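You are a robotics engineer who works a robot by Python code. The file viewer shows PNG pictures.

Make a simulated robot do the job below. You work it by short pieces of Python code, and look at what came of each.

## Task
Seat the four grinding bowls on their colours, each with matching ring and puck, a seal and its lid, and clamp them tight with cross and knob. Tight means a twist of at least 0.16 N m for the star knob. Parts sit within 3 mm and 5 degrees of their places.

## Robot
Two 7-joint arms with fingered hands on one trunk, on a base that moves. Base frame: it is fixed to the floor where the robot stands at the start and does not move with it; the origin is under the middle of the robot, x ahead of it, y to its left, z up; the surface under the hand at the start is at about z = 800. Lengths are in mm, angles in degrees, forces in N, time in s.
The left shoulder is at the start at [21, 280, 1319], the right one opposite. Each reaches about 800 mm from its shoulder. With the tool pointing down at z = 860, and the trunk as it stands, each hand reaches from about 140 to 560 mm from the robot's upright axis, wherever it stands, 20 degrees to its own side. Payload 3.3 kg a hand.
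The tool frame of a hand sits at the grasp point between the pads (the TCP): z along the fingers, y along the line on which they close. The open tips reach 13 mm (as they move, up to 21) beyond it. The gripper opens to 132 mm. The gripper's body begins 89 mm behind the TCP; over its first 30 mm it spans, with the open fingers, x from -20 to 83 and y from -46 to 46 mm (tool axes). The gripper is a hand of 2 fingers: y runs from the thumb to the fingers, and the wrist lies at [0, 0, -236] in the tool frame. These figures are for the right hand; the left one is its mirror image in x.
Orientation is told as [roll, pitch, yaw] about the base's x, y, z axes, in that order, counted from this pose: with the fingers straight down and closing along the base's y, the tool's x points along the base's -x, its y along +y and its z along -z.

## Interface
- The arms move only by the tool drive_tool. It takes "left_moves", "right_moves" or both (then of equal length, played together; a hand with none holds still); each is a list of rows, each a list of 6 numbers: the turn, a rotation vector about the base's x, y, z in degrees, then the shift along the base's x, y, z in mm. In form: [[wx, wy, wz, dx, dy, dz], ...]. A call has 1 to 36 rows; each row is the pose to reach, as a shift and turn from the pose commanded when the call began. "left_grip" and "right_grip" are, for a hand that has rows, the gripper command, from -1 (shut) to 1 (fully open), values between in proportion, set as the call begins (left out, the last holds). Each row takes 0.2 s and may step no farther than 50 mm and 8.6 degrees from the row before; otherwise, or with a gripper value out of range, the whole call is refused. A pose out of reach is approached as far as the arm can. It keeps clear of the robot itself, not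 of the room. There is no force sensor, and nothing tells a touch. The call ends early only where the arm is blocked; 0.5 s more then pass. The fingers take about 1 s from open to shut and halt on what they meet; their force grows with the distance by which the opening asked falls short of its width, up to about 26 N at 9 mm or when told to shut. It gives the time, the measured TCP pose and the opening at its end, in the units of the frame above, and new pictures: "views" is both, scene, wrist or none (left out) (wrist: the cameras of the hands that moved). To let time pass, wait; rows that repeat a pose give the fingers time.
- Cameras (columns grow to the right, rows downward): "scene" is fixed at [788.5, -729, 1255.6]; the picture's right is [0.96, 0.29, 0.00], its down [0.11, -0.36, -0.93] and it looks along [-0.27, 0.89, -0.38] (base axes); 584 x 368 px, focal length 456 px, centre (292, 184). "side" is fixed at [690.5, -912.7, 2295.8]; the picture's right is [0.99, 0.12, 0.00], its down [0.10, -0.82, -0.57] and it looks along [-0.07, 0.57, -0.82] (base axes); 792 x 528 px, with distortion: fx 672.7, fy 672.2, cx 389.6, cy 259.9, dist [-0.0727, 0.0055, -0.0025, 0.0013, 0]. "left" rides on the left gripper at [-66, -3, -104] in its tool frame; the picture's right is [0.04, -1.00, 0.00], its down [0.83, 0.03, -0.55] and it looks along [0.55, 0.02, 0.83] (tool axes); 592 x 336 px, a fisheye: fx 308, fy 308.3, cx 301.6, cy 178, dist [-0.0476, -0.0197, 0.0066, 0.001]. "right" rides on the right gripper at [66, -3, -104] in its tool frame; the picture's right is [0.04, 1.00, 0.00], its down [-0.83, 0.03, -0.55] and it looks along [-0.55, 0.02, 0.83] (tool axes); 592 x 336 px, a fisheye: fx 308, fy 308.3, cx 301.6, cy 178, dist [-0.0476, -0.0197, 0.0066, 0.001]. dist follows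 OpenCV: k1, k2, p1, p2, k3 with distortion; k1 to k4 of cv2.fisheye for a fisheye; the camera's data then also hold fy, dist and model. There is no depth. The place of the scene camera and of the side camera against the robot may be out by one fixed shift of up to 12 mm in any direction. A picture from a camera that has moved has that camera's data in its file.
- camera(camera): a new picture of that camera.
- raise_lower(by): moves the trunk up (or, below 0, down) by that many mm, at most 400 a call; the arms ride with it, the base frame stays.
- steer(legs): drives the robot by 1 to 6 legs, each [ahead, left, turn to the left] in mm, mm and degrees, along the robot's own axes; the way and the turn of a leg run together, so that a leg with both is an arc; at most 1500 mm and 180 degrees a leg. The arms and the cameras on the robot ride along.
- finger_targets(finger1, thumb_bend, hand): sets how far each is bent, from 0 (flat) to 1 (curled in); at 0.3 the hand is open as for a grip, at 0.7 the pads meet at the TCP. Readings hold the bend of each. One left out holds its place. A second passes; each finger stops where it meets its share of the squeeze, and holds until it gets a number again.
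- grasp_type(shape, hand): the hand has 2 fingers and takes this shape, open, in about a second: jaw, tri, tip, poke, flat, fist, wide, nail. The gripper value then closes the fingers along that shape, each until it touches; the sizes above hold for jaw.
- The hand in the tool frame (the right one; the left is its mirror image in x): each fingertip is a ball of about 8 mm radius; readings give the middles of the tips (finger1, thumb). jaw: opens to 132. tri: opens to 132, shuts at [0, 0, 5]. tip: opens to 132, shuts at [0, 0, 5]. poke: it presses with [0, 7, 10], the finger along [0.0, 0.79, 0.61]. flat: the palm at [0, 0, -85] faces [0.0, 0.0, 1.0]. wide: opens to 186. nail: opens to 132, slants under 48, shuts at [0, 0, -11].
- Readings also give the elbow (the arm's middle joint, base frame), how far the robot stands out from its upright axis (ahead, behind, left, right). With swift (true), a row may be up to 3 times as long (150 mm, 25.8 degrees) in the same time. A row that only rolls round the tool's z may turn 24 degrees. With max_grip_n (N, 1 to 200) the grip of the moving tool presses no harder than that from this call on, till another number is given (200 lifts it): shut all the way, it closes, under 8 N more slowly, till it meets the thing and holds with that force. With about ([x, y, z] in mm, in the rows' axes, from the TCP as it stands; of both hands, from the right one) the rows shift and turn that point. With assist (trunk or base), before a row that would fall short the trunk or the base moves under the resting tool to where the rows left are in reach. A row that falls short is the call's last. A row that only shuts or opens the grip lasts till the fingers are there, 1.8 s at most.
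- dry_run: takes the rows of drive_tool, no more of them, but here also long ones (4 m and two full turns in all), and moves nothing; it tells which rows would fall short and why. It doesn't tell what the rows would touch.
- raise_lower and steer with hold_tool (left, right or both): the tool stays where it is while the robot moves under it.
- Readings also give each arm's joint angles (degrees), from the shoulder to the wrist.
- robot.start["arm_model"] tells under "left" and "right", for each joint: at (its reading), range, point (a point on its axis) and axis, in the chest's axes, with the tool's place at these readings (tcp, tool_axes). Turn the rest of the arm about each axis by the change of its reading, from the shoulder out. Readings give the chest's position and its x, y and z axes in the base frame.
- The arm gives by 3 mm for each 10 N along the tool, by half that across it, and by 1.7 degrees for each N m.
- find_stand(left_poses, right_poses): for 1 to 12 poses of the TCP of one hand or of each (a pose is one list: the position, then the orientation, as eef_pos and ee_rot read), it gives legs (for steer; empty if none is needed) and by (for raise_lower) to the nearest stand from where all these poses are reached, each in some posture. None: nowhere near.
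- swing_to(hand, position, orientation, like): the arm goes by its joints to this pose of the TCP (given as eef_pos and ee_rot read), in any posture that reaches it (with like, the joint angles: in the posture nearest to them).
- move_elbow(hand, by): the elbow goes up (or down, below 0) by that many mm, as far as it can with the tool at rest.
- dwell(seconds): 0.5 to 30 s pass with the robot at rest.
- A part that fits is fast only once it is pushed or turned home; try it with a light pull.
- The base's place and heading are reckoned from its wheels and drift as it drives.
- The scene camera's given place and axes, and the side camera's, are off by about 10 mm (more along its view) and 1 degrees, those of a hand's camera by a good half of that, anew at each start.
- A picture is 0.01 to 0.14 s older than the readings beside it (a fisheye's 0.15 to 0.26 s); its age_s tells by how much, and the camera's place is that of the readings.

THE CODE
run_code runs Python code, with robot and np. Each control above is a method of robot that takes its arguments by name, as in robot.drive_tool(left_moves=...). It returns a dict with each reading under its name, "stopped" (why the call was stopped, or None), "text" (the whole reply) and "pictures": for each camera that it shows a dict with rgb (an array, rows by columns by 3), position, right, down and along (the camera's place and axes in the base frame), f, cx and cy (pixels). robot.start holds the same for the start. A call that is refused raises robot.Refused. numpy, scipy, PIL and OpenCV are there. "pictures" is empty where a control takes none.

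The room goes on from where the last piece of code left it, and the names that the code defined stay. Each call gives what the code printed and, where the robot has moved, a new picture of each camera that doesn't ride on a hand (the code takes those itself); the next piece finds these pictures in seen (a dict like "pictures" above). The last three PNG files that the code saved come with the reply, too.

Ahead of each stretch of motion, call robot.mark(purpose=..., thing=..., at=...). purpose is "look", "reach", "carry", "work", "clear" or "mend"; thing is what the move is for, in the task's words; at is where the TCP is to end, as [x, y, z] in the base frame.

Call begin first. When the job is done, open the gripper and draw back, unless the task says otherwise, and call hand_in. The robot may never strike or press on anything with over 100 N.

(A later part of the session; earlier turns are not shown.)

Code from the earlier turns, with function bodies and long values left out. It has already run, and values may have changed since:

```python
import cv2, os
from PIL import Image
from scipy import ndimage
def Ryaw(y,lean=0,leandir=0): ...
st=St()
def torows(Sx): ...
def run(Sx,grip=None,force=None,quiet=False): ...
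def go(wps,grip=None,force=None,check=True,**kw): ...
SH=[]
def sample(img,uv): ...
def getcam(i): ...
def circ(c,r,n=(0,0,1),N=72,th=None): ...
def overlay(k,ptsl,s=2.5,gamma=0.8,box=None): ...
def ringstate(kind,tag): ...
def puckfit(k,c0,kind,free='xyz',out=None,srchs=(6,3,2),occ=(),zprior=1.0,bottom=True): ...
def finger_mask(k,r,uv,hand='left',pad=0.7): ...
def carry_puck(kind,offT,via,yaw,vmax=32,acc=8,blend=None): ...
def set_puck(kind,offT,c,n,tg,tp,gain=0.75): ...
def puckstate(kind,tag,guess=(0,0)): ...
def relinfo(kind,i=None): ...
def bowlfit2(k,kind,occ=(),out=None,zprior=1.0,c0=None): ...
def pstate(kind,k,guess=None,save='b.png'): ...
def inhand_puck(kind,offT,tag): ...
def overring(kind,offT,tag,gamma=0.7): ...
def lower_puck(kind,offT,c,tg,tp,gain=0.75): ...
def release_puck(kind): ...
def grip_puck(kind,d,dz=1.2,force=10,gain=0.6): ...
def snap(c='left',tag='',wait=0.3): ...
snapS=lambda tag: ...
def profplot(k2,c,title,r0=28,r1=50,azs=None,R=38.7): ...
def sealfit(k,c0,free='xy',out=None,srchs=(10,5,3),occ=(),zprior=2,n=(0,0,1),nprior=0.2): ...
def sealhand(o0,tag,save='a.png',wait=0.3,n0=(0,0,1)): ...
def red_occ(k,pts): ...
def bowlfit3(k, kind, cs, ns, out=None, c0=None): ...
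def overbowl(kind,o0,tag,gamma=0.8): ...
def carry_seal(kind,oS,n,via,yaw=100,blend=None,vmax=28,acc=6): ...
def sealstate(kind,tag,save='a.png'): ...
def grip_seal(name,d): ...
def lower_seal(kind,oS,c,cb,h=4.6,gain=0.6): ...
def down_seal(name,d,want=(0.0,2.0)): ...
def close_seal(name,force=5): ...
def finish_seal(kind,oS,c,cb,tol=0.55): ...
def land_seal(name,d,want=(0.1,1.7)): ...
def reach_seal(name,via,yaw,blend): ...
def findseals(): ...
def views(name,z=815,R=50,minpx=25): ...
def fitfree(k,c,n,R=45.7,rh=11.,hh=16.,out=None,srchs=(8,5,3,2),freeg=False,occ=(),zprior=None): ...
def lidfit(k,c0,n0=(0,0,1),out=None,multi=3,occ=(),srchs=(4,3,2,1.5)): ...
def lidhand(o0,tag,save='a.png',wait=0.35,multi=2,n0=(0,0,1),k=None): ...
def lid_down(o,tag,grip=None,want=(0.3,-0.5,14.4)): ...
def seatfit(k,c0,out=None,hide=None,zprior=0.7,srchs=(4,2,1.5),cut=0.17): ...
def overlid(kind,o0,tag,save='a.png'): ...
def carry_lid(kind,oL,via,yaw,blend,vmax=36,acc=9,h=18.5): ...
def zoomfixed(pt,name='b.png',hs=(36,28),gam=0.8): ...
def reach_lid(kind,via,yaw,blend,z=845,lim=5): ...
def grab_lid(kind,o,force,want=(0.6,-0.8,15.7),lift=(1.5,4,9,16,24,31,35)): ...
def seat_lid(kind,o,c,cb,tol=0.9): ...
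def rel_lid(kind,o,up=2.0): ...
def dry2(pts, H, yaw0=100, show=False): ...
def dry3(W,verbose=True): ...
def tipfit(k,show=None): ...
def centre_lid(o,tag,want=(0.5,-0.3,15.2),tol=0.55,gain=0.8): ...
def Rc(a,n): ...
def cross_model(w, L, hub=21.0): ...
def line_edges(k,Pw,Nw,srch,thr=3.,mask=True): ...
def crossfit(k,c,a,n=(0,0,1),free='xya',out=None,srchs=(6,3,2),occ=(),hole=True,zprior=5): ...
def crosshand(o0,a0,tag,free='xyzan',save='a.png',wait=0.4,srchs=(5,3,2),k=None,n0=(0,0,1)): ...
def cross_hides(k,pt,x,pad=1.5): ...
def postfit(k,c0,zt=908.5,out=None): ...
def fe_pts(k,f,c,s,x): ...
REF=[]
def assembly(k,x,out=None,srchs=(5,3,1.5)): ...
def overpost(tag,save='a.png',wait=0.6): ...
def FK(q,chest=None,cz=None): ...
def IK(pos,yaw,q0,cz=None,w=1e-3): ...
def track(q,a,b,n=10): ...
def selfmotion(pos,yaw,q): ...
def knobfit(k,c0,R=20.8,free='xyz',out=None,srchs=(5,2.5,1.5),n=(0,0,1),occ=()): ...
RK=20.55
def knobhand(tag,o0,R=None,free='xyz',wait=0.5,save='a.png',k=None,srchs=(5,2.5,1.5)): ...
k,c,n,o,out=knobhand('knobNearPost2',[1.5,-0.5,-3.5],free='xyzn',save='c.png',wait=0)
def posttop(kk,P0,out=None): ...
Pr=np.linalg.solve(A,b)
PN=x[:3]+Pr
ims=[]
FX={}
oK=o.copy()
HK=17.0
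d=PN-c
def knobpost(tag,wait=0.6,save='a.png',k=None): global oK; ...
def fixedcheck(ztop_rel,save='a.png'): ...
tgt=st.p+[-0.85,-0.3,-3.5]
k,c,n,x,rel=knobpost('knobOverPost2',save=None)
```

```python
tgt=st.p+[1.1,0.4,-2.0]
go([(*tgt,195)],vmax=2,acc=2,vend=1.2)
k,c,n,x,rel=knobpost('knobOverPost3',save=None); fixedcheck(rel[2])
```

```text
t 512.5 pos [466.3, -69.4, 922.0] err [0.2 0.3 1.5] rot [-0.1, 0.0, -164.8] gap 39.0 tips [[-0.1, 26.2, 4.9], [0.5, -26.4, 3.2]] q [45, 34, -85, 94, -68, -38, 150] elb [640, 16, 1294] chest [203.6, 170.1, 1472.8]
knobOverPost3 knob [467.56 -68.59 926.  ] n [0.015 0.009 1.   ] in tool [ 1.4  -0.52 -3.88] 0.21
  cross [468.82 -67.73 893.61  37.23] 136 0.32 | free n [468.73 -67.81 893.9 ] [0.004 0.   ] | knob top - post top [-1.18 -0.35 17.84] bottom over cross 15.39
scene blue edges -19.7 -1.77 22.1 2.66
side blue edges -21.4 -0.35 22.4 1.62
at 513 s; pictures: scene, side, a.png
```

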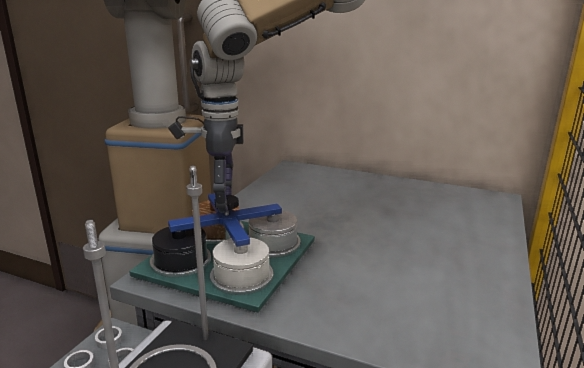

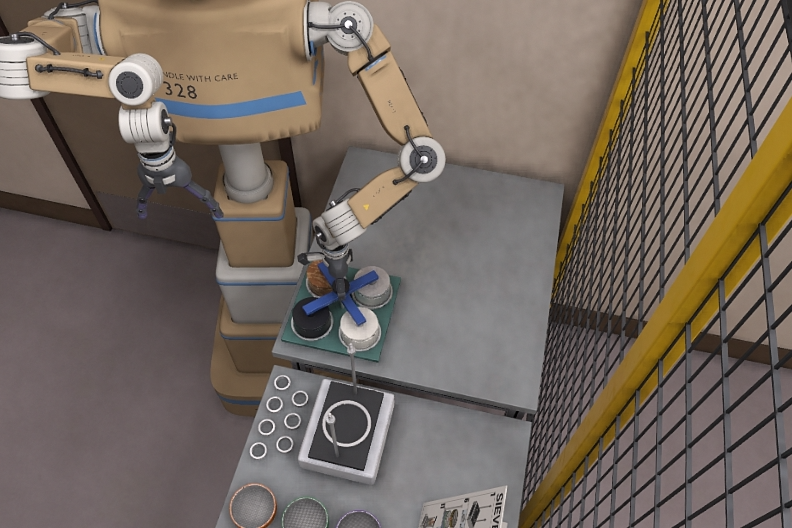

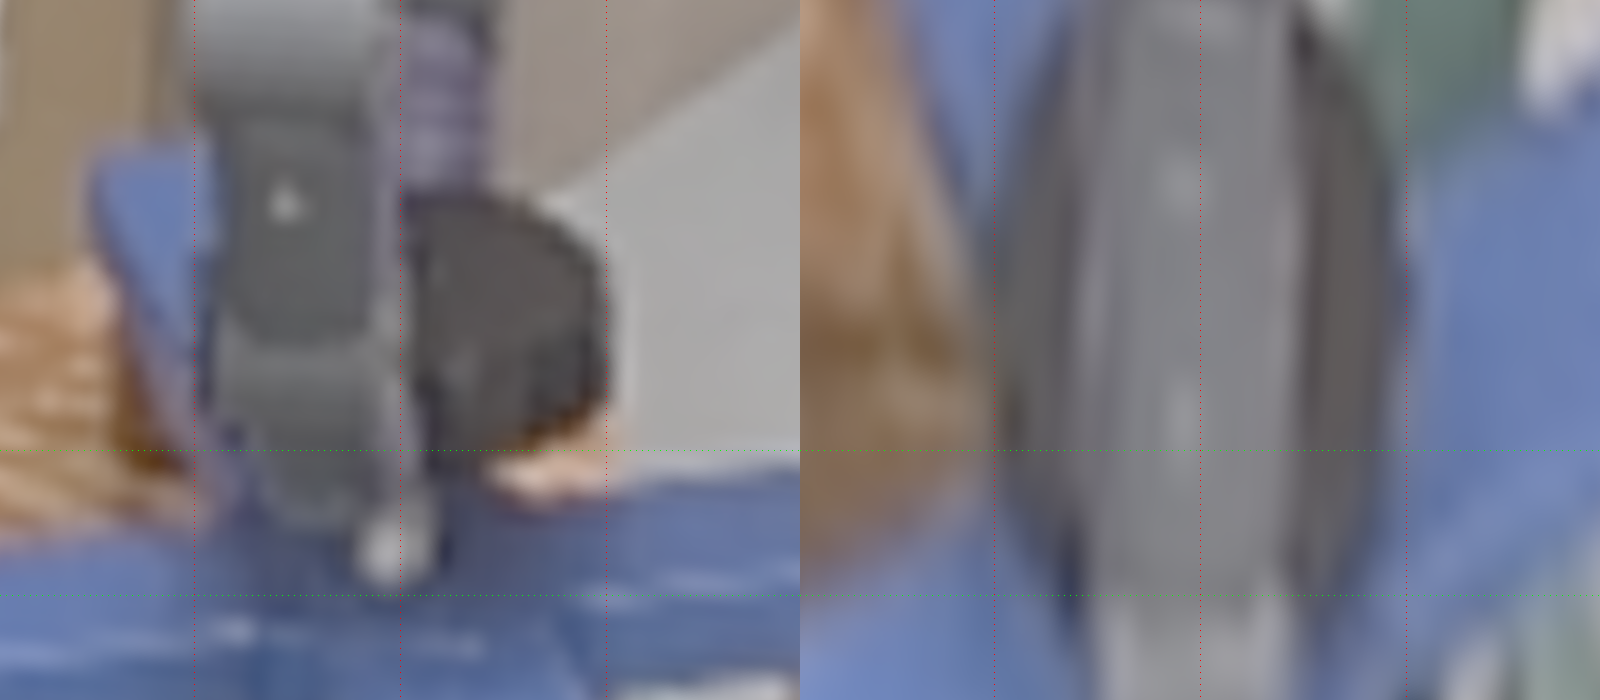

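```python
tgt=st.p+[0,0,-3.0]
go([(*tgt,195)],vmax=2,acc=2,vend=1.2)
k,c,n,x,rel=knobpost('knobOnPost',save='c.png'); fixedcheck(rel[2])
```

```text
t 513.2 pos [465.8, -70.2, 917.4] err [-0.3 -0.5 -0.1] rot [-0.1, 0.0, -164.8] gap 39.0 tips [[-0.1, 26.2, 4.9], [0.5, -26.4, 3.2]] q [45, 34, -86, 93, -67, -37, 149] elb [640, 16, 1288] chest [203.7, 170.1, 1472.7]
knobOnPost knob [468.38 -70.19 921.36] n [0.004 0.007 1.   ] in tool [ 1.61 -0.48 -3.52] 0.2
  cross [469.08 -69.75 892.3   37.19] 133 0.35 | free n [469.2  -69.81 891.95] [ 0.004 -0.008] | knob top - post top [-0.62  0.07 14.51] bottom over cross 12.06
scene blue edges -20.1 -1.31 21.7 2.73
side blue edges -20.9 -0.25 21.2 1.53
at 513 s; pictures: scene, side, c.png, a.png
```

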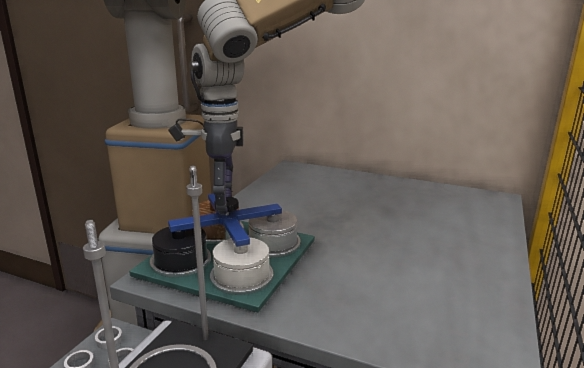

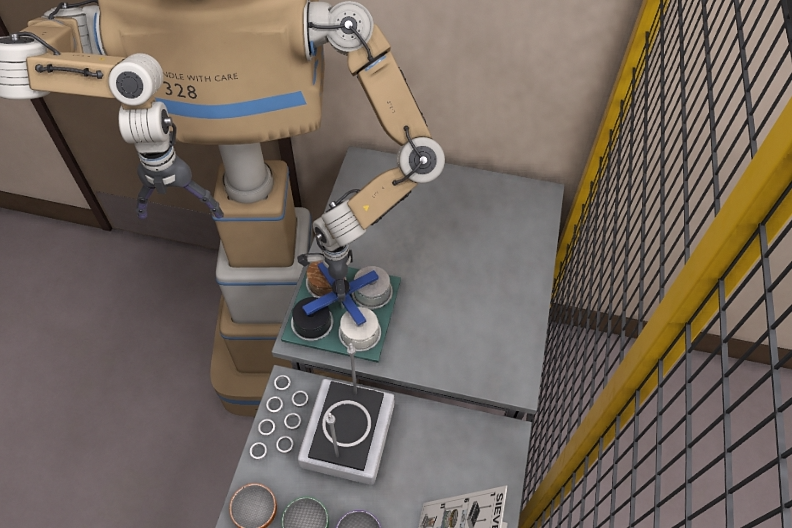

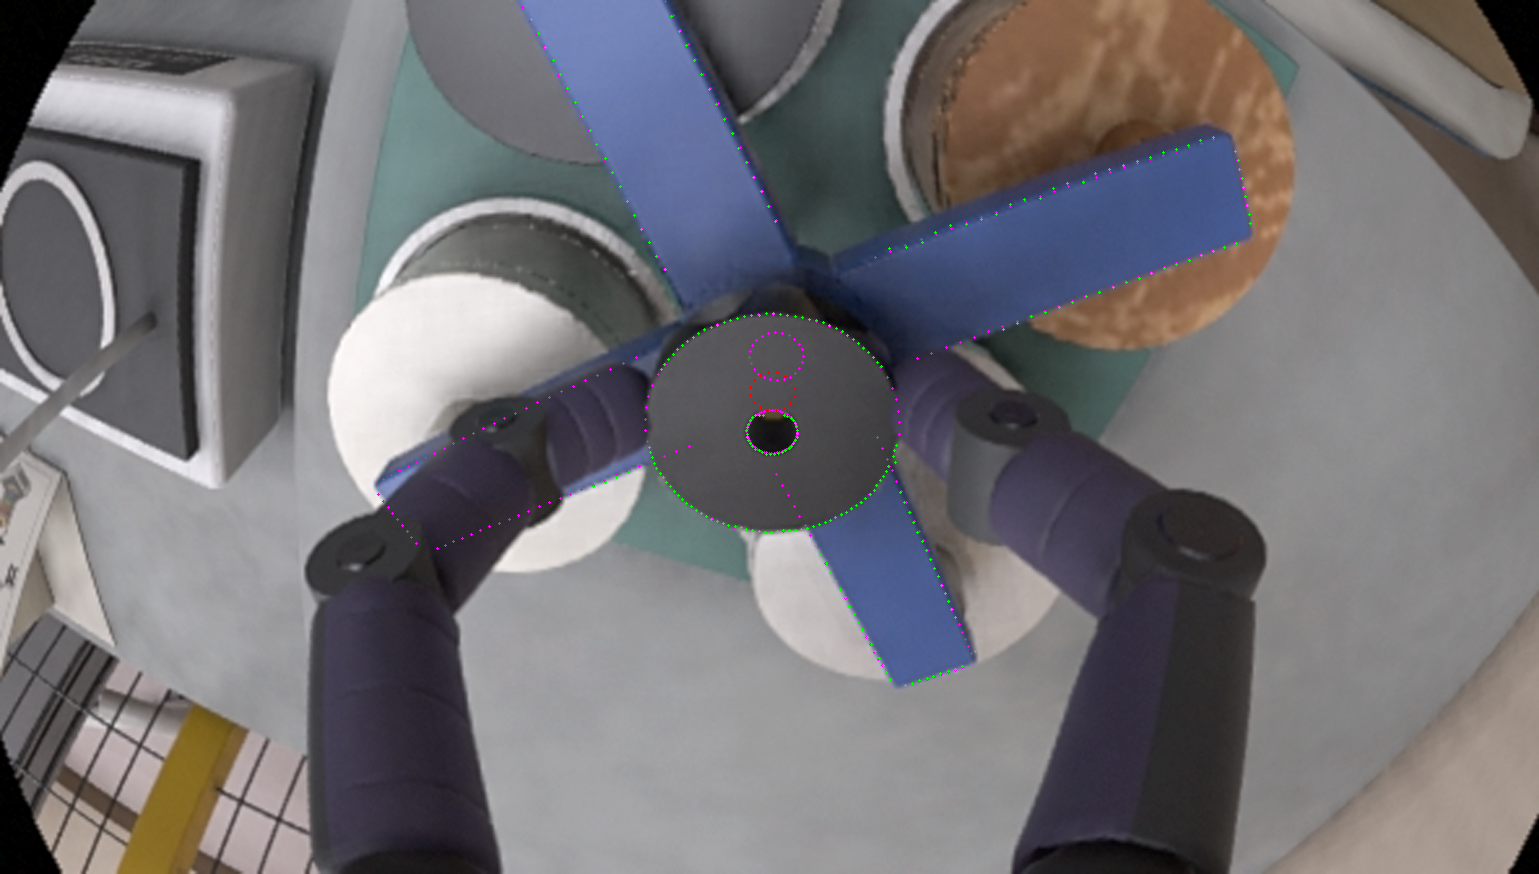

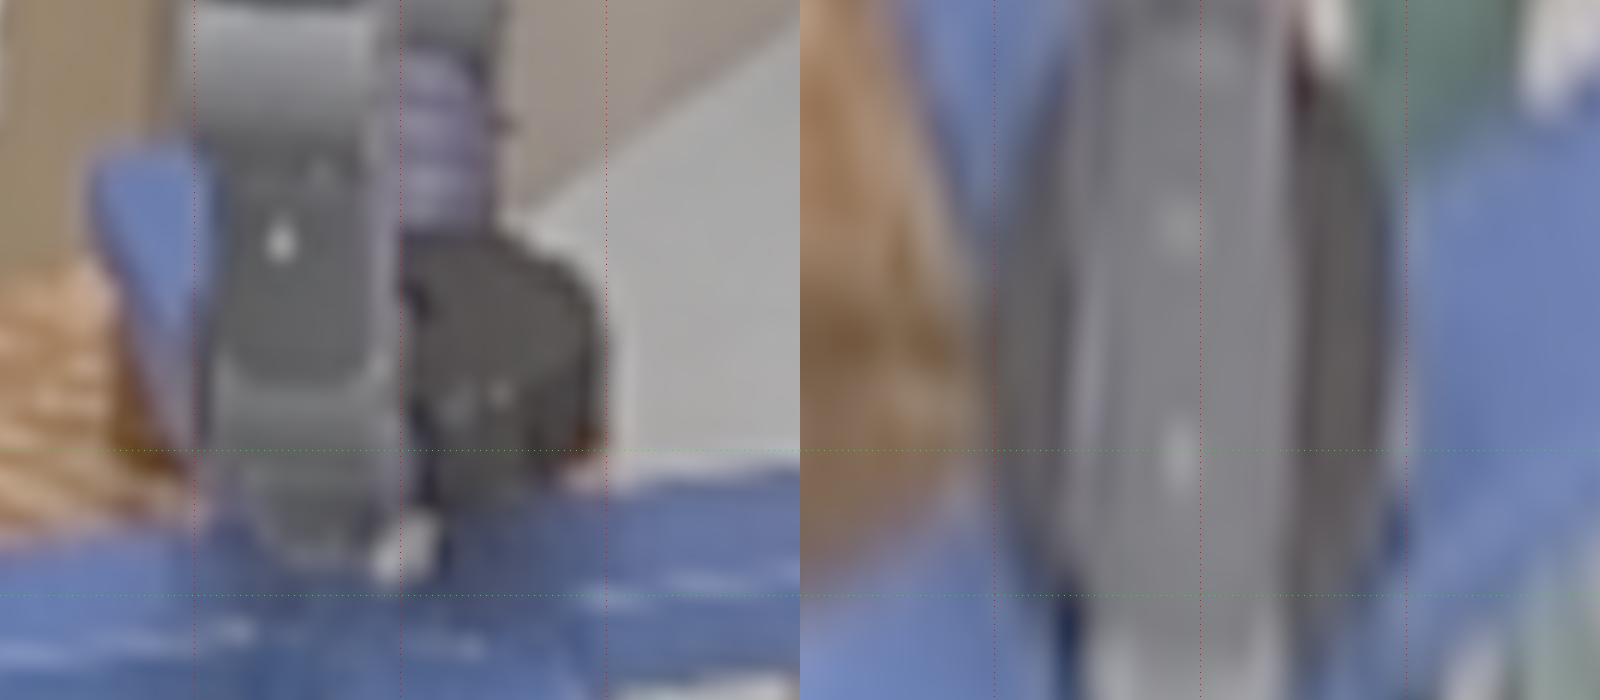

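```python
tgt=st.p+[0,0,-4.0]
go([(*tgt,195)],vmax=2,acc=2,vend=1.2)
k,c,n,x,rel=knobpost('knobOnPost2',save='c.png'); fixedcheck(rel[2])
```

```text
t 514.1 pos [465.3, -68.9, 914.6] err [-0.8  0.8  1.1] rot [-0.1, 0.0, -164.8] gap 38.9 tips [[-0.1, 26.2, 4.9], [0.5, -26.4, 3.2]] q [44, 34, -86, 92, -66, -37, 148] elb [637, 20, 1289] chest [201.4, 170.4, 1470.7]
knobOnPost2 knob [466.72 -69.57 919.71] n [0.003 0.005 1.   ] in tool [ 1.59 -0.59 -3.87] 0.23
  cross [468.13 -69.21 894.09  37.15] 133 0.41 | free n [468.21 -69.3  893.82] [ 0.005 -0.008] | knob top - post top [-1.32  0.16 11.06] bottom over cross 8.61
scene blue edges -20.6 -1.1 21.1 2.79
side blue edges -21.3 -0.29 21.0 1.49
at 514 s; pictures: scene, side, c.png, a.png
```

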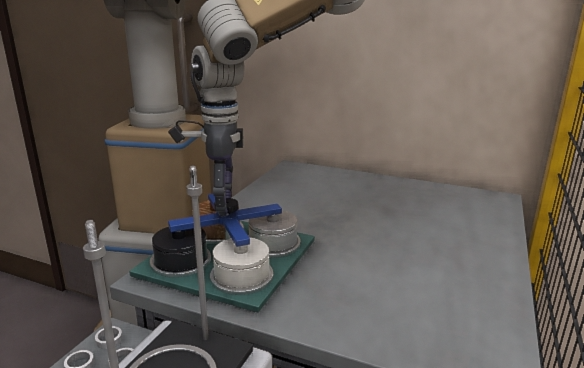

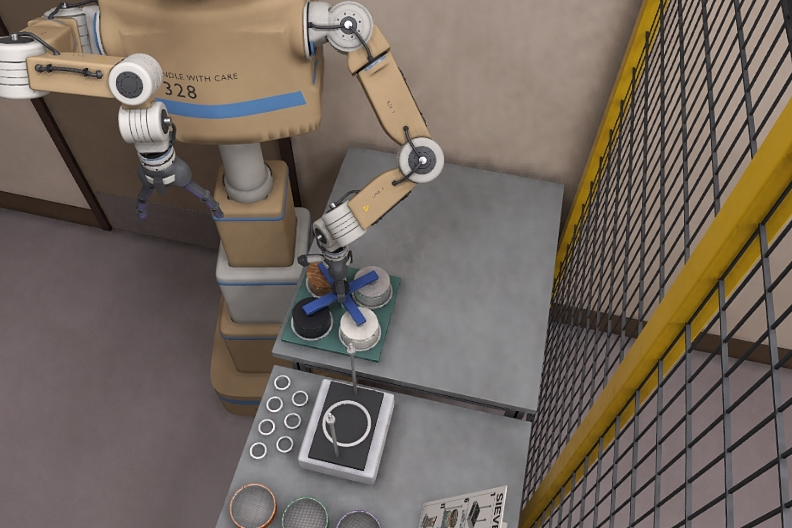

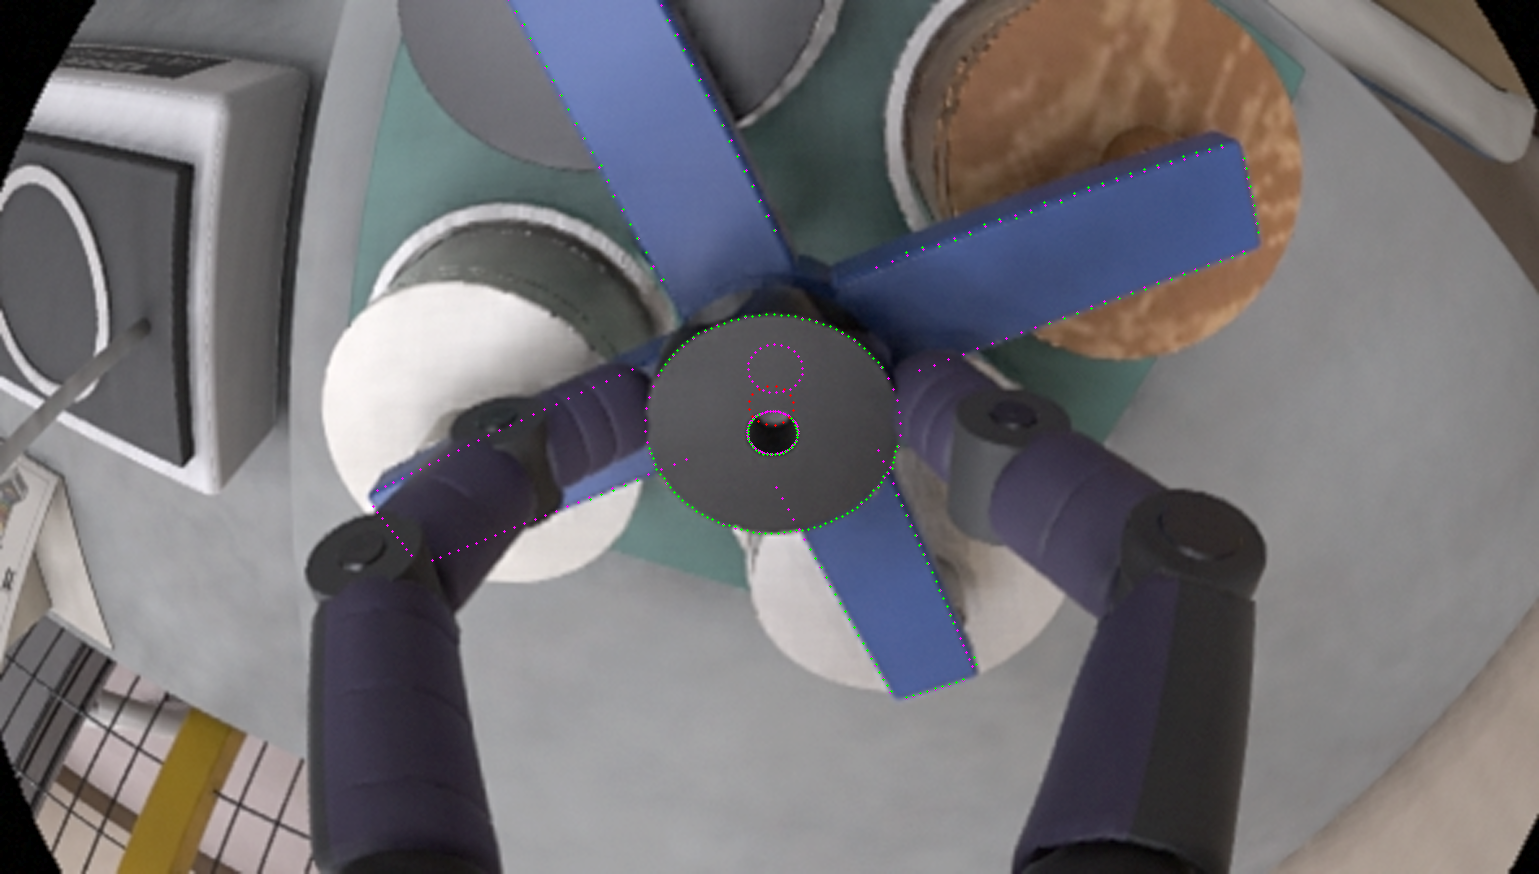

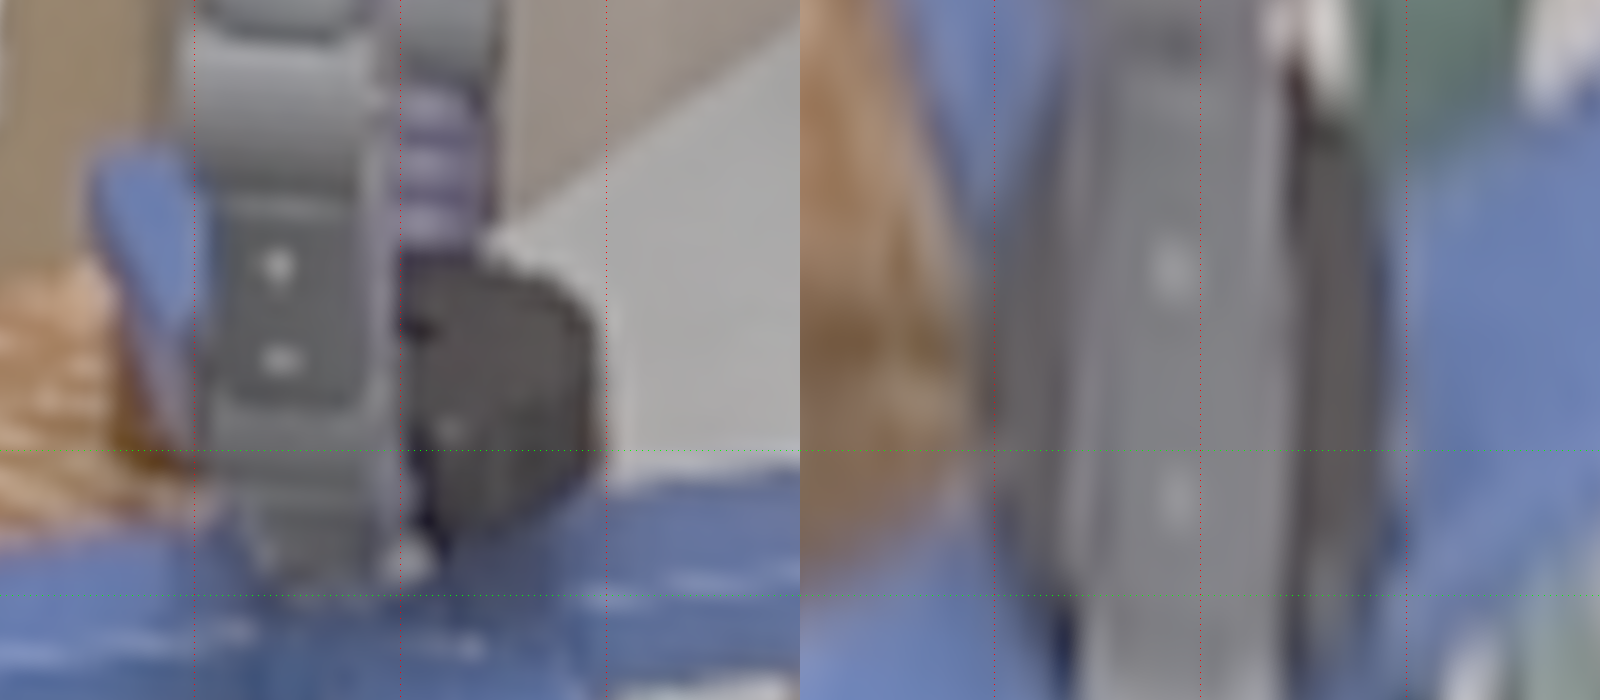

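```python
tgt=st.p+[0.2,0,-3.0]
go([(*tgt,195)],vmax=2,acc=2,vend=1.2)
k,c,n,x,rel=knobpost('knobOnPost3',save='c.png'); fixedcheck(rel[2])
```

```text
t 514.6 pos [465.4, -68.9, 914.3] err [-0.9  0.8  3.8] rot [-0.1, 0.0, -164.8] gap 38.9 tips [[-0.1, 26.2, 4.9], [0.5, -26.4, 3.2]] q [44, 34, -86, 92, -66, -37, 148] elb [638, 20, 1293] chest [201.1, 170.6, 1470.7]
knobOnPost3 knob [466.54 -69.61 920.35] n [0.014 0.007 1.   ] in tool [ 1.33 -0.58 -4.8 ] 0.16
  cross [468.31 -69.13 894.25  37.11] 136 0.39 | free n [468.32 -69.21 894.22] [ 0.005 -0.005] | knob top - post top [-1.68  0.03 11.54] bottom over cross 9.09
scene blue edges -20.5 -1.01 21.0 2.81
side blue edges -21.2 -0.23 21.0 1.49
at 515 s; pictures: scene, side, c.png, a.png
```

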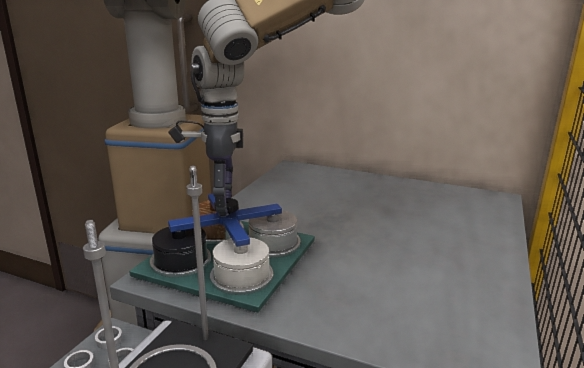

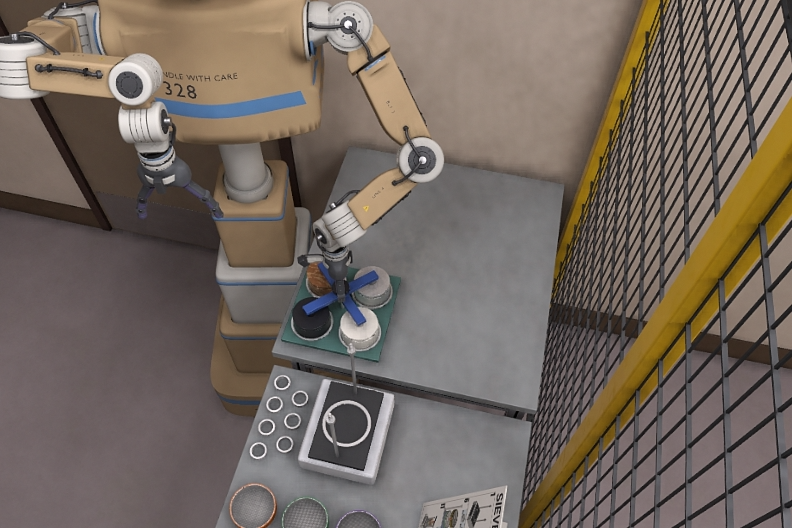

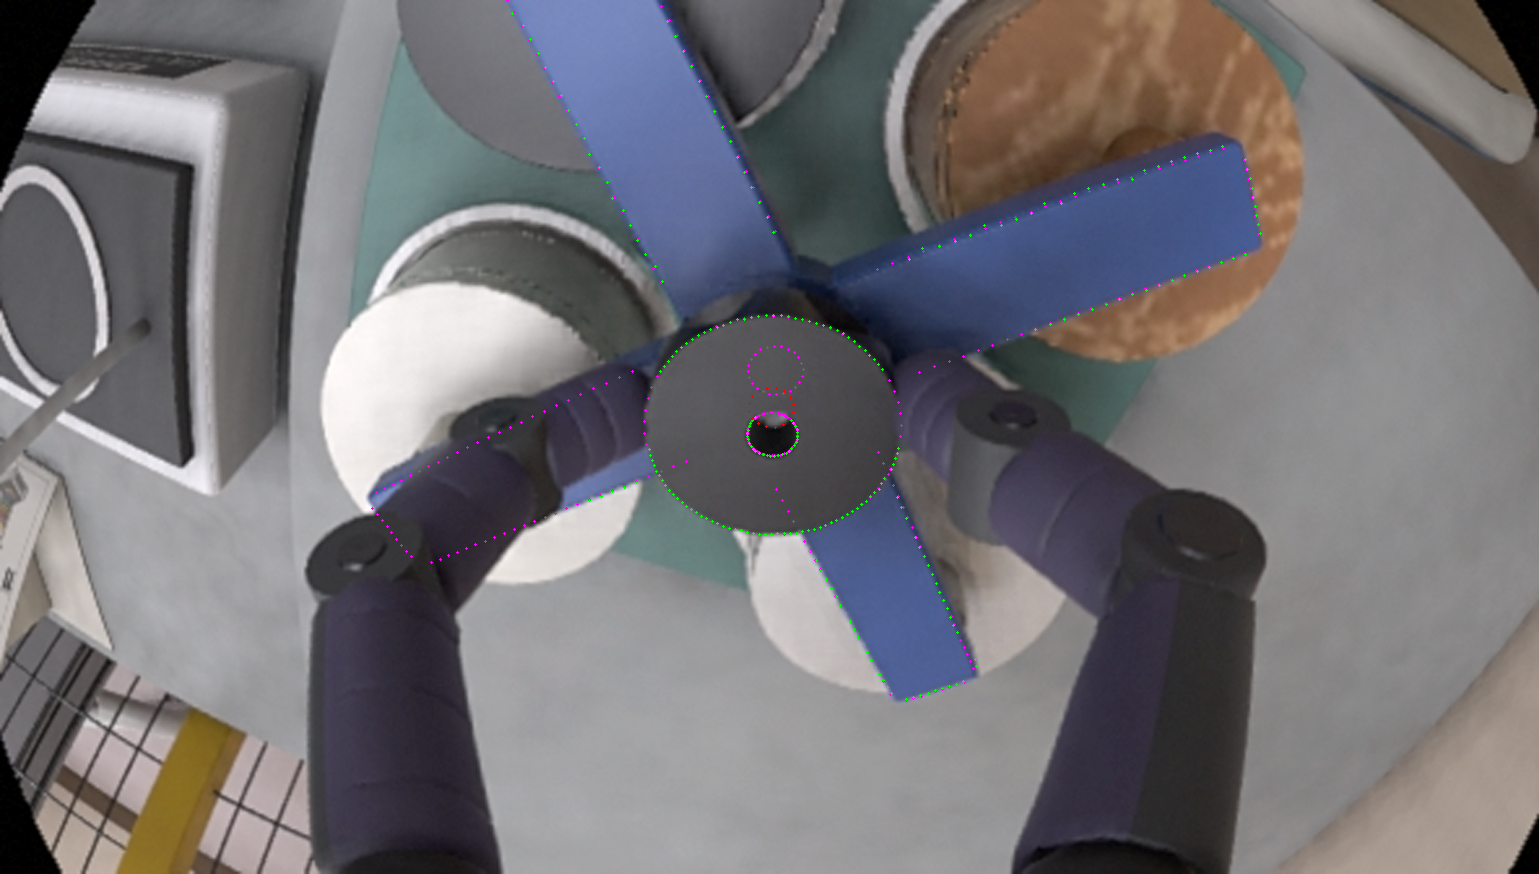

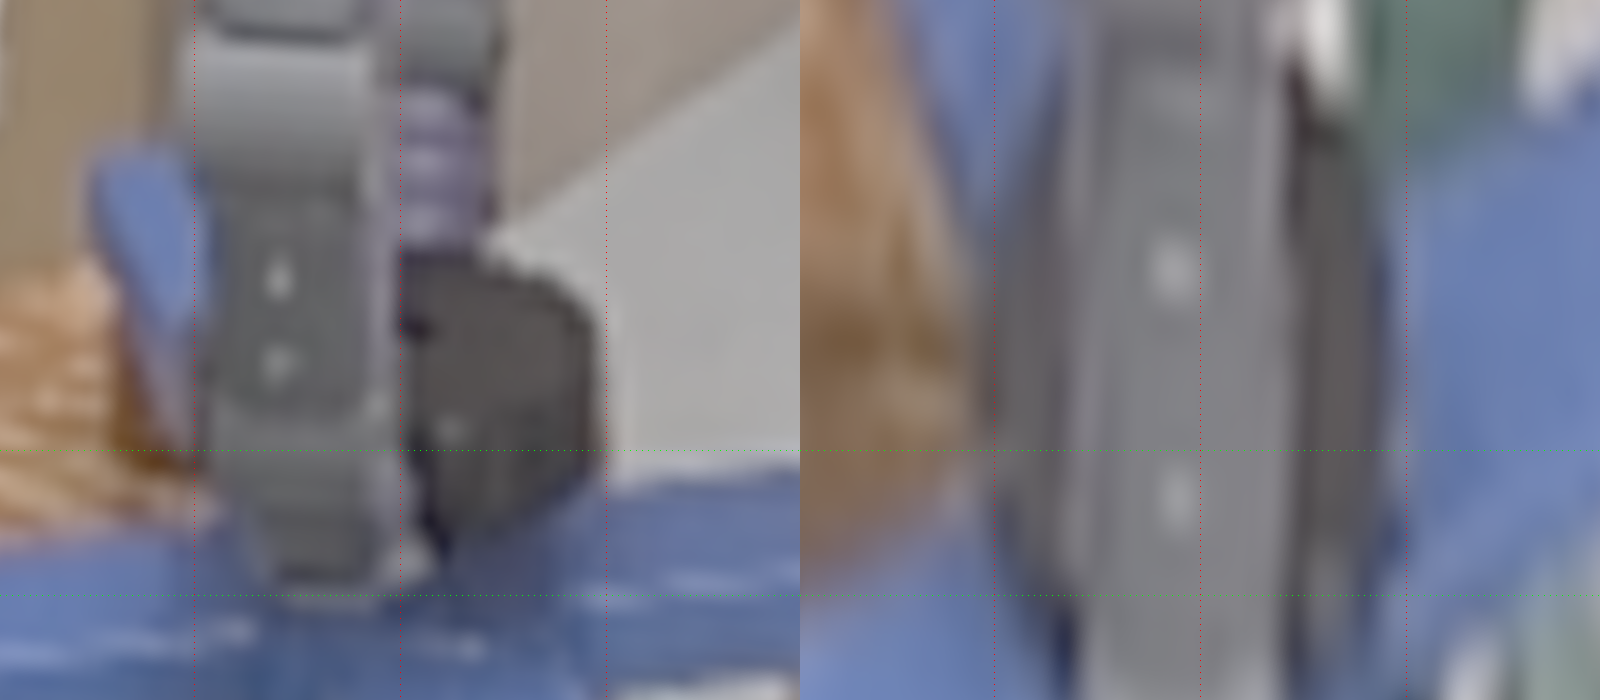

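```python
eK=np.array([2.4,-0.4,0]); AX=st.p+np.array([-0.4,0.4,0])+Ryaw(195)@eK; print(AX)
def screw(yaw1,z1,step=8.2,grip=None,force=None,z0=None):
    y0=st.yaw; n=int(np.ceil(abs(yaw1-y0)/step))+1; f=np.r_[0.5,np.ones(n-2),0.5].cumsum(); f/=f[-1]
    z0=st.p[2] if z0 is None else z0
    Sx=[]
    for s in f:
        y=y0+(yaw1-y0)*s; p=AX-Ryaw(y)@eK; Sx.append([p[0],p[1],z0+(z1-z0)*s,y,0,0])
    Sx=np.array(Sx); t=robot.dry_run(left_moves=torows(Sx[:36]))['text'].split('\n')[0]
    if 'every row' not in t: print(t); raise RuntimeError('dry')
    return run(Sx,grip=grip,force=force)
robot.mark(purpose='work',thing='star knob',at=[466,-69,908])
screw(105,911.0,z0=911.8)
k,c,n,x,rel=knobpost('turn90',save='c.png'); fixedcheck(rel[2])
```

```text
[468.06497347 -68.25596021 910.5       ]
t 517.4 pos [466.4, -66.6, 913.7] err [-0.7 -0.6  2.7] rot [0.1, -0.2, 105.3] gap 39.0 tips [[-0.1, 26.2, 4.9], [0.0, -27.5, 3.8]] q [56, 32, -106, 94, -56, -30, 66] elb [635, -5, 1323] chest [201.0, 171.1, 1471.4]
turn90 knob [467.66 -67.4  920.15] n [ 0.008 -0.007  1.   ] in tool [ 1.5  -0.79 -5.19] 0.16
  cross [467.7  -68.99 894.33  34.59] 121 0.19 | free n [467.71 -68.82 894.89] [ 0.008 -0.002] | knob top - post top [ 0.04  2.1  11.27] bottom over cross 8.82
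scene blue edges -20.8 -1.03 21.4 0.85
side blue edges -21.8 -1.18 21.6 0.71
at 517 s; pictures: scene, side, c.png, a.png
```

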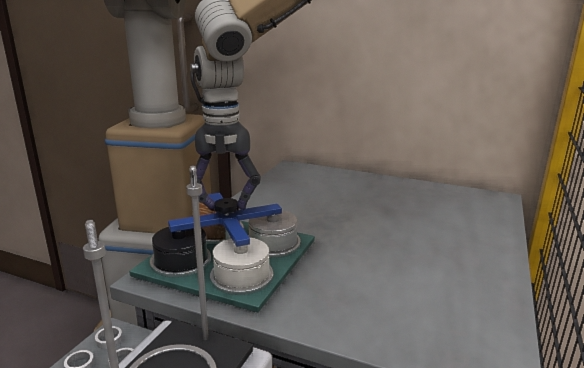

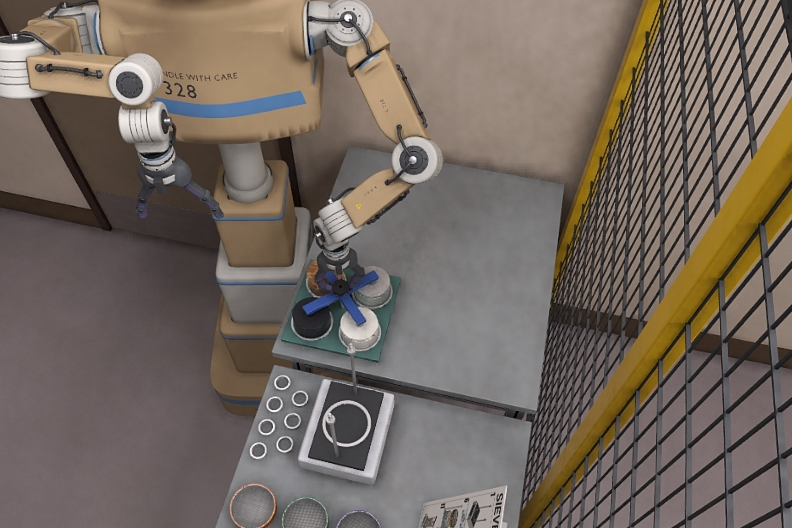

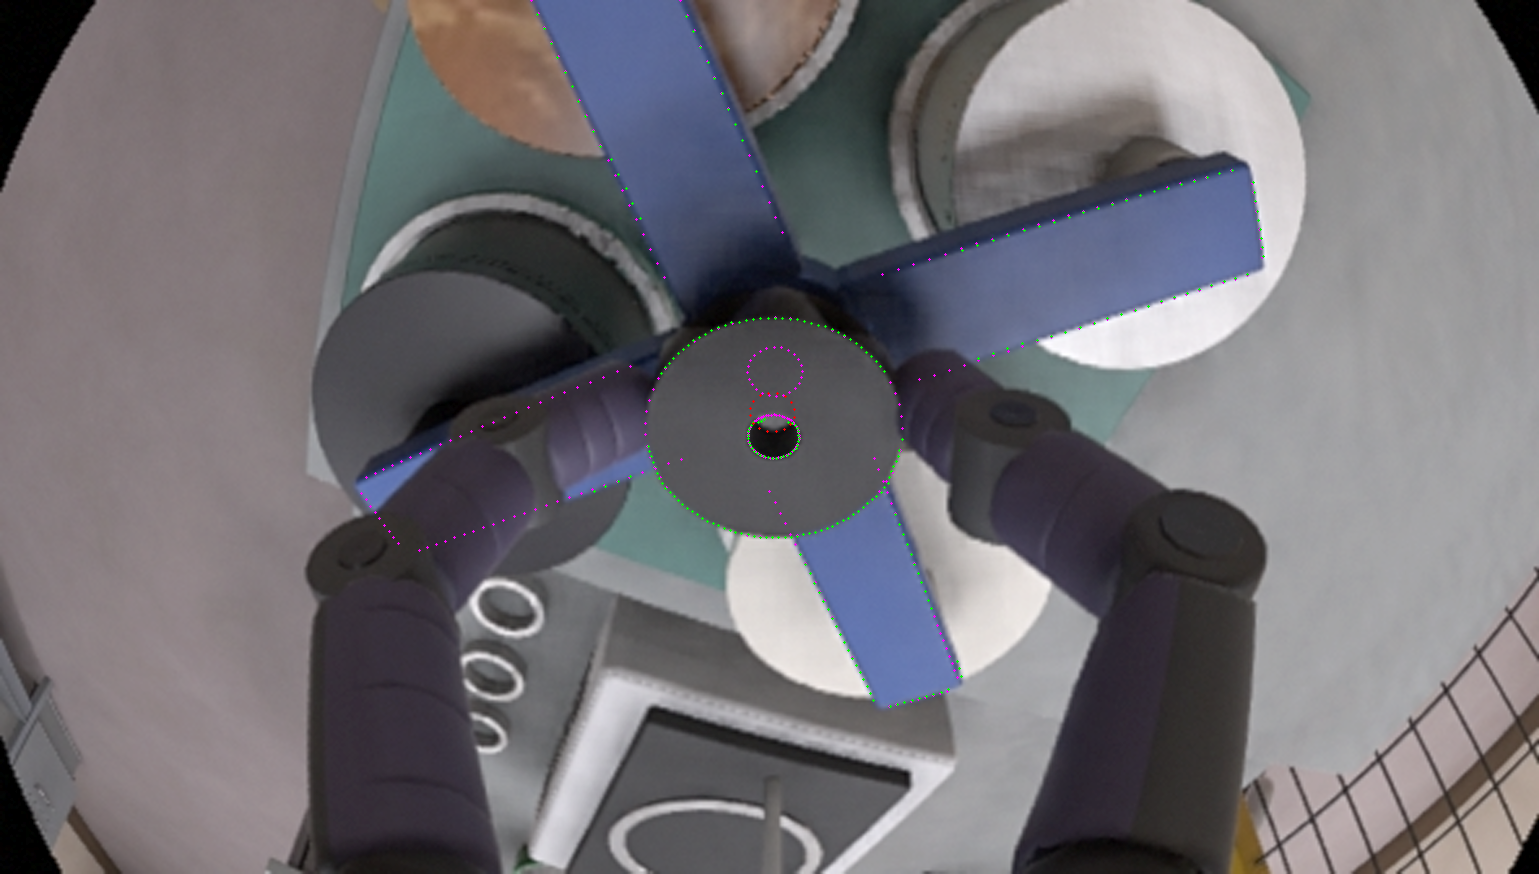

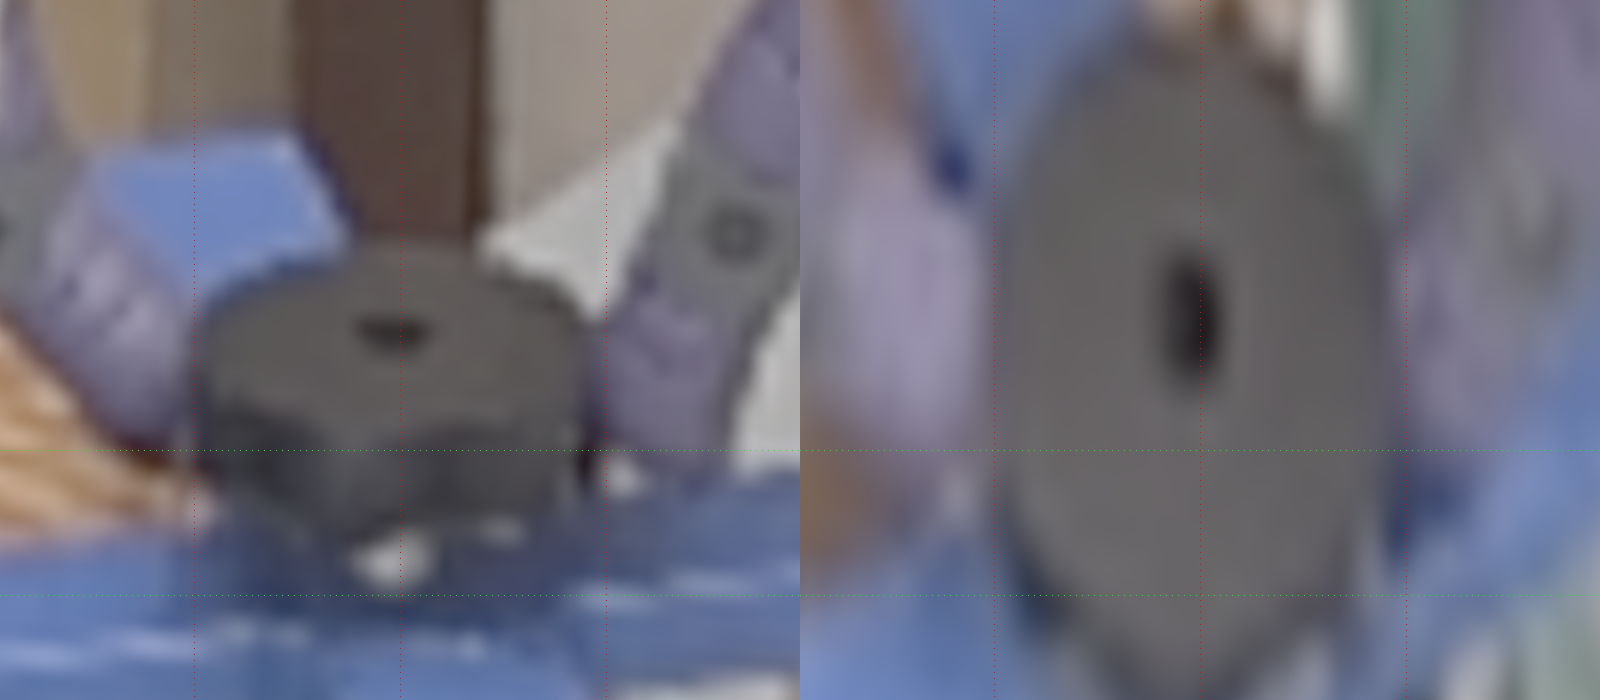

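```python
def lidangles(k,c=None):
    res={}
    occ=[] if c is None else [(c[:2],23.5,c[2]-12,c[2]+1)]
    for f in REF:
        if f[0].startswith('lid'):
            pass
    return res
print([(f[0],np.round(f[1],1),f[2]) for f in REF])
k2,c,n,x,rel=knobpost('turn90b',save=None,wait=0)
a=np.mean([snap('side',tag='fix',wait=0).rgb.astype(np.float32) for _ in range(4)],0); b=FX['side'][1]
a2=np.mean([snap('scene',tag='fix',wait=0).rgb.astype(np.float32) for _ in range(4)],0); b2=FX['scene'][1]
def cr(im,box,s): return cv2.resize(np.clip(im[box[1]:box[3],box[0]:box[2]],0,255).astype(np.uint8),None,fx=s,fy=s,interpolation=cv2.INTER_CUBIC)
Image.fromarray(np.vstack([np.hstack([cr(im,(280,250,405,360),4) for im in (b,a,128+(a-b)*2)]),np.hstack([cr(im,(165,180,290,290),4) for im in (b2,a2,128+(a2-b2)*2)])])).save('a.png')
```

```text
[('lidN', array([ 399.5, -121.7,  864.5]), 46.2), ('lidZ', array([ 521.4, -138.8,  864.5]), 46.2), ('seatA', array([416.5,   1. , 821.9]), 52.8), ('seatS', array([538.9, -16.3, 821.9]), 52.8), ('seatZ', array([ 521.6, -139. ,  821.9]), 52.8)]
turn90b knob [467.66 -67.43 920.08] n [ 0.006 -0.006  1.   ] in tool [ 1.54 -0.78 -5.12] 0.13
  cross [467.72 -68.99 894.32  34.59] 121 0.21 | free n [467.71 -68.82 894.87] [ 0.007 -0.002] | knob top - post top [ 0.03  2.07 11.22] bottom over cross 8.77
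at 517 s; pictures: a.png
```

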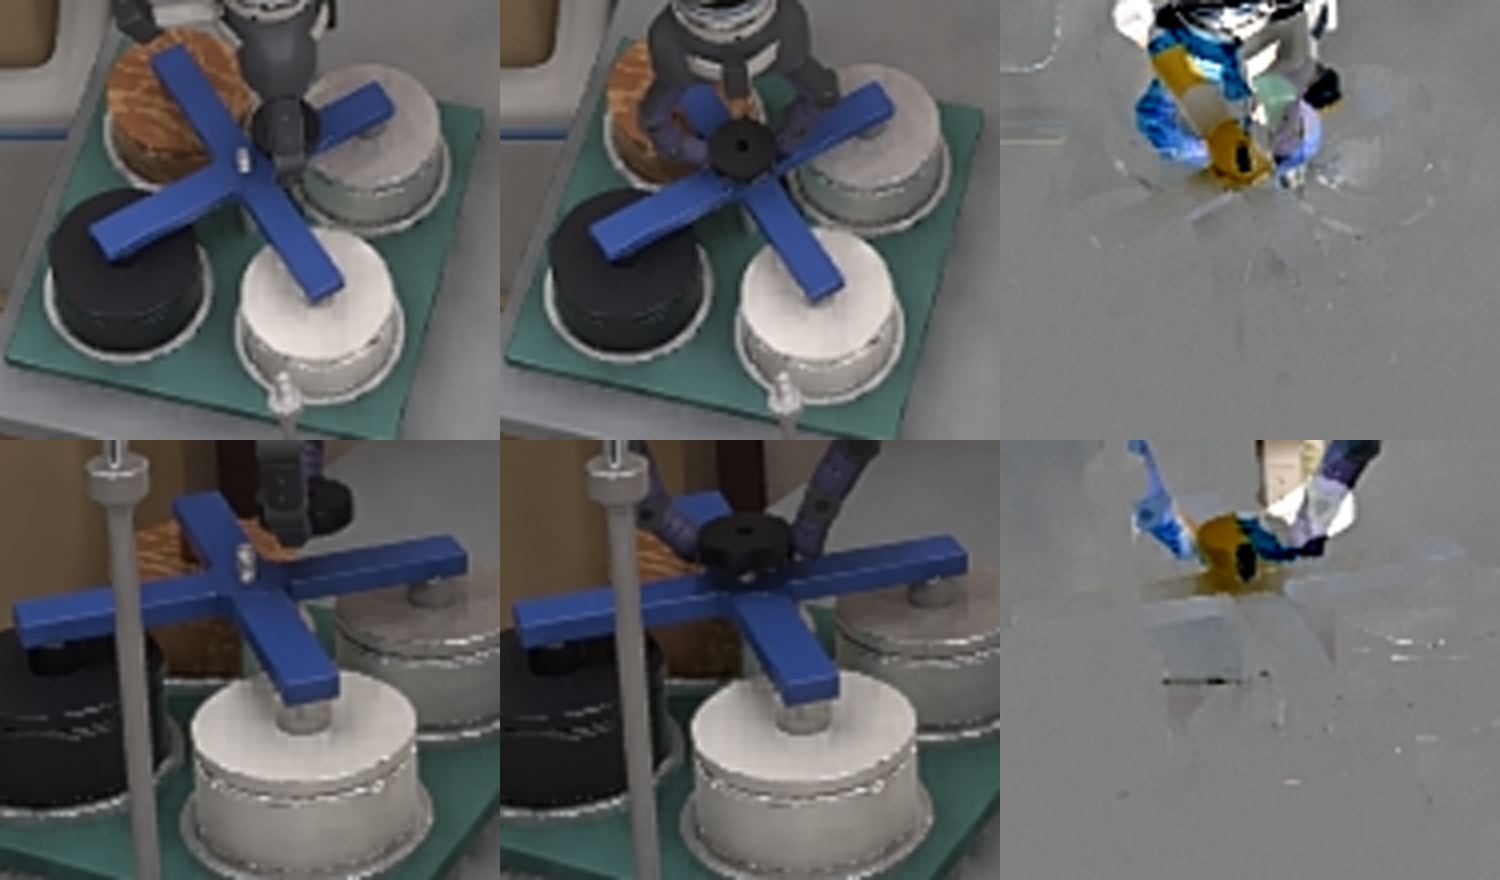

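```python
r=robot.camera(camera='left'); p=r['pictures']['left']; print(r['time'],{a:b for a,b in p.items() if a not in('rgb',)}, r['left_ee_rot'],r['left_joint angles'])
print([(s['tag'],s['r']['time'],s['p'].get('age_s')) for s in SH[-90:] if s['c']=='left'])
def unwrap(k,c,R=RK):
    th=np.radians(np.arange(-75,75,0.2))+np.arctan2(k.t[1]-c[1],k.t[0]-c[0]); zz=c[2]+np.arange(4,-14,-0.1)
    P=np.stack([c[0]+R*np.cos(th)[None]+0*zz[:,None],c[1]+R*np.sin(th)[None]+0*zz[:,None],zz[:,None]+0*th[None]],-1)
    uv=k.proj(P.reshape(-1,3)).reshape(len(zz),len(th),2).astype(np.float32)
    return (255*np.clip(cv2.remap(k.rgb,uv[...,0],uv[...,1],cv2.INTER_CUBIC)/140.,0,1)**0.5).astype(np.uint8)
ims=[]
for tg in ('atKnob','knobNearPost','knobOnPost3','turn90'):
    i=[i for i,s in enumerate(SH) if s['tag']==tg][-1]; kk,cc,_,_,_=knobhand(tg,oK,k=getcam(i),save=None,srchs=(8,5,2.5,1.5)); ims.append(unwrap(kk,cc))
Image.fromarray(np.vstack(ims)).save('a.png')
```

```text
Traceback (most recent call last):
  File "code286", line 2, in <module>
    r=robot.camera(camera='left'); p=r['pictures']['left']; print(r['time'],{a:b for a,b in p.items() if a not in('rgb',)}, r['left_ee_rot'],r['left_joint angles'])
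                                                                  ~^^^^^^^^
KeyError: 'time'
at 517 s; pictures: none, as the robot has not moved
```

```python
print(list(r.keys()),r['text']); print({a:b for a,b in p.items() if a!='rgb'})
def unwrap(k,c,R=RK):
    th=np.radians(np.arange(-75,75,0.2))+np.arctan2(k.t[1]-c[1],k.t[0]-c[0]); zz=c[2]+np.arange(4,-14,-0.1)
    P=np.stack([c[0]+R*np.cos(th)[None]+0*zz[:,None],c[1]+R*np.sin(th)[None]+0*zz[:,None],zz[:,None]+0*th[None]],-1)
    uv=k.proj(P.reshape(-1,3)).reshape(len(zz),len(th),2).astype(np.float32)
    return (255*np.clip(cv2.remap(k.rgb,uv[...,0],uv[...,1],cv2.INTER_CUBIC)/140.,0,1)**0.5).astype(np.uint8)
ims=[]
for tg in ('atKnob','knobNearPost','knobOnPost3','turn90'):
    i=[i for i,s in enumerate(SH) if s['tag']==tg][-1]; kk,cc,_,_,_=knobhand(tg,oK,k=getcam(i),save=None,srchs=(8,5,2.5,1.5)); ims.append(unwrap(kk,cc))
Image.fromarray(np.vstack(ims)).save('a.png')
```

```text
['stopped', 'text', 'taken', 'pictures'] taken
{'position': array([ 452.2,   -1.6, 1018.9]), 'right': array([ 0.9747,  0.2237, -0.0035]), 'down': array([ 0.1887, -0.8137,  0.5499]), 'along': array([ 0.1202, -0.5366, -0.8352]), 'f': 308.0, 'cx': 301.6, 'cy': 178.0, 'fy': 308.3, 'dist': array([-0.0476, -0.0197,  0.0066,  0.001 ]), 'model': 'fisheye', 'age_s': 0.223}
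atKnob knob [642.17 186.52 817.58] n [0. 0. 1.] in tool [ 0.85  0.33 -2.18] 0.2
knobNearPost knob [493.25 -63.27 937.03] n [0. 0. 1.] in tool [ 1.56 -0.44 -3.45] 0.22
knobOnPost3 knob [466.84 -69.57 919.78] n [0. 0. 1.] in tool [ 1.63 -0.54 -4.24] 0.2
turn90 knob [467.67 -67.6  919.79] n [0. 0. 1.] in tool [ 1.7  -0.75 -4.83] 0.19
at 517 s; pictures: a.png
```

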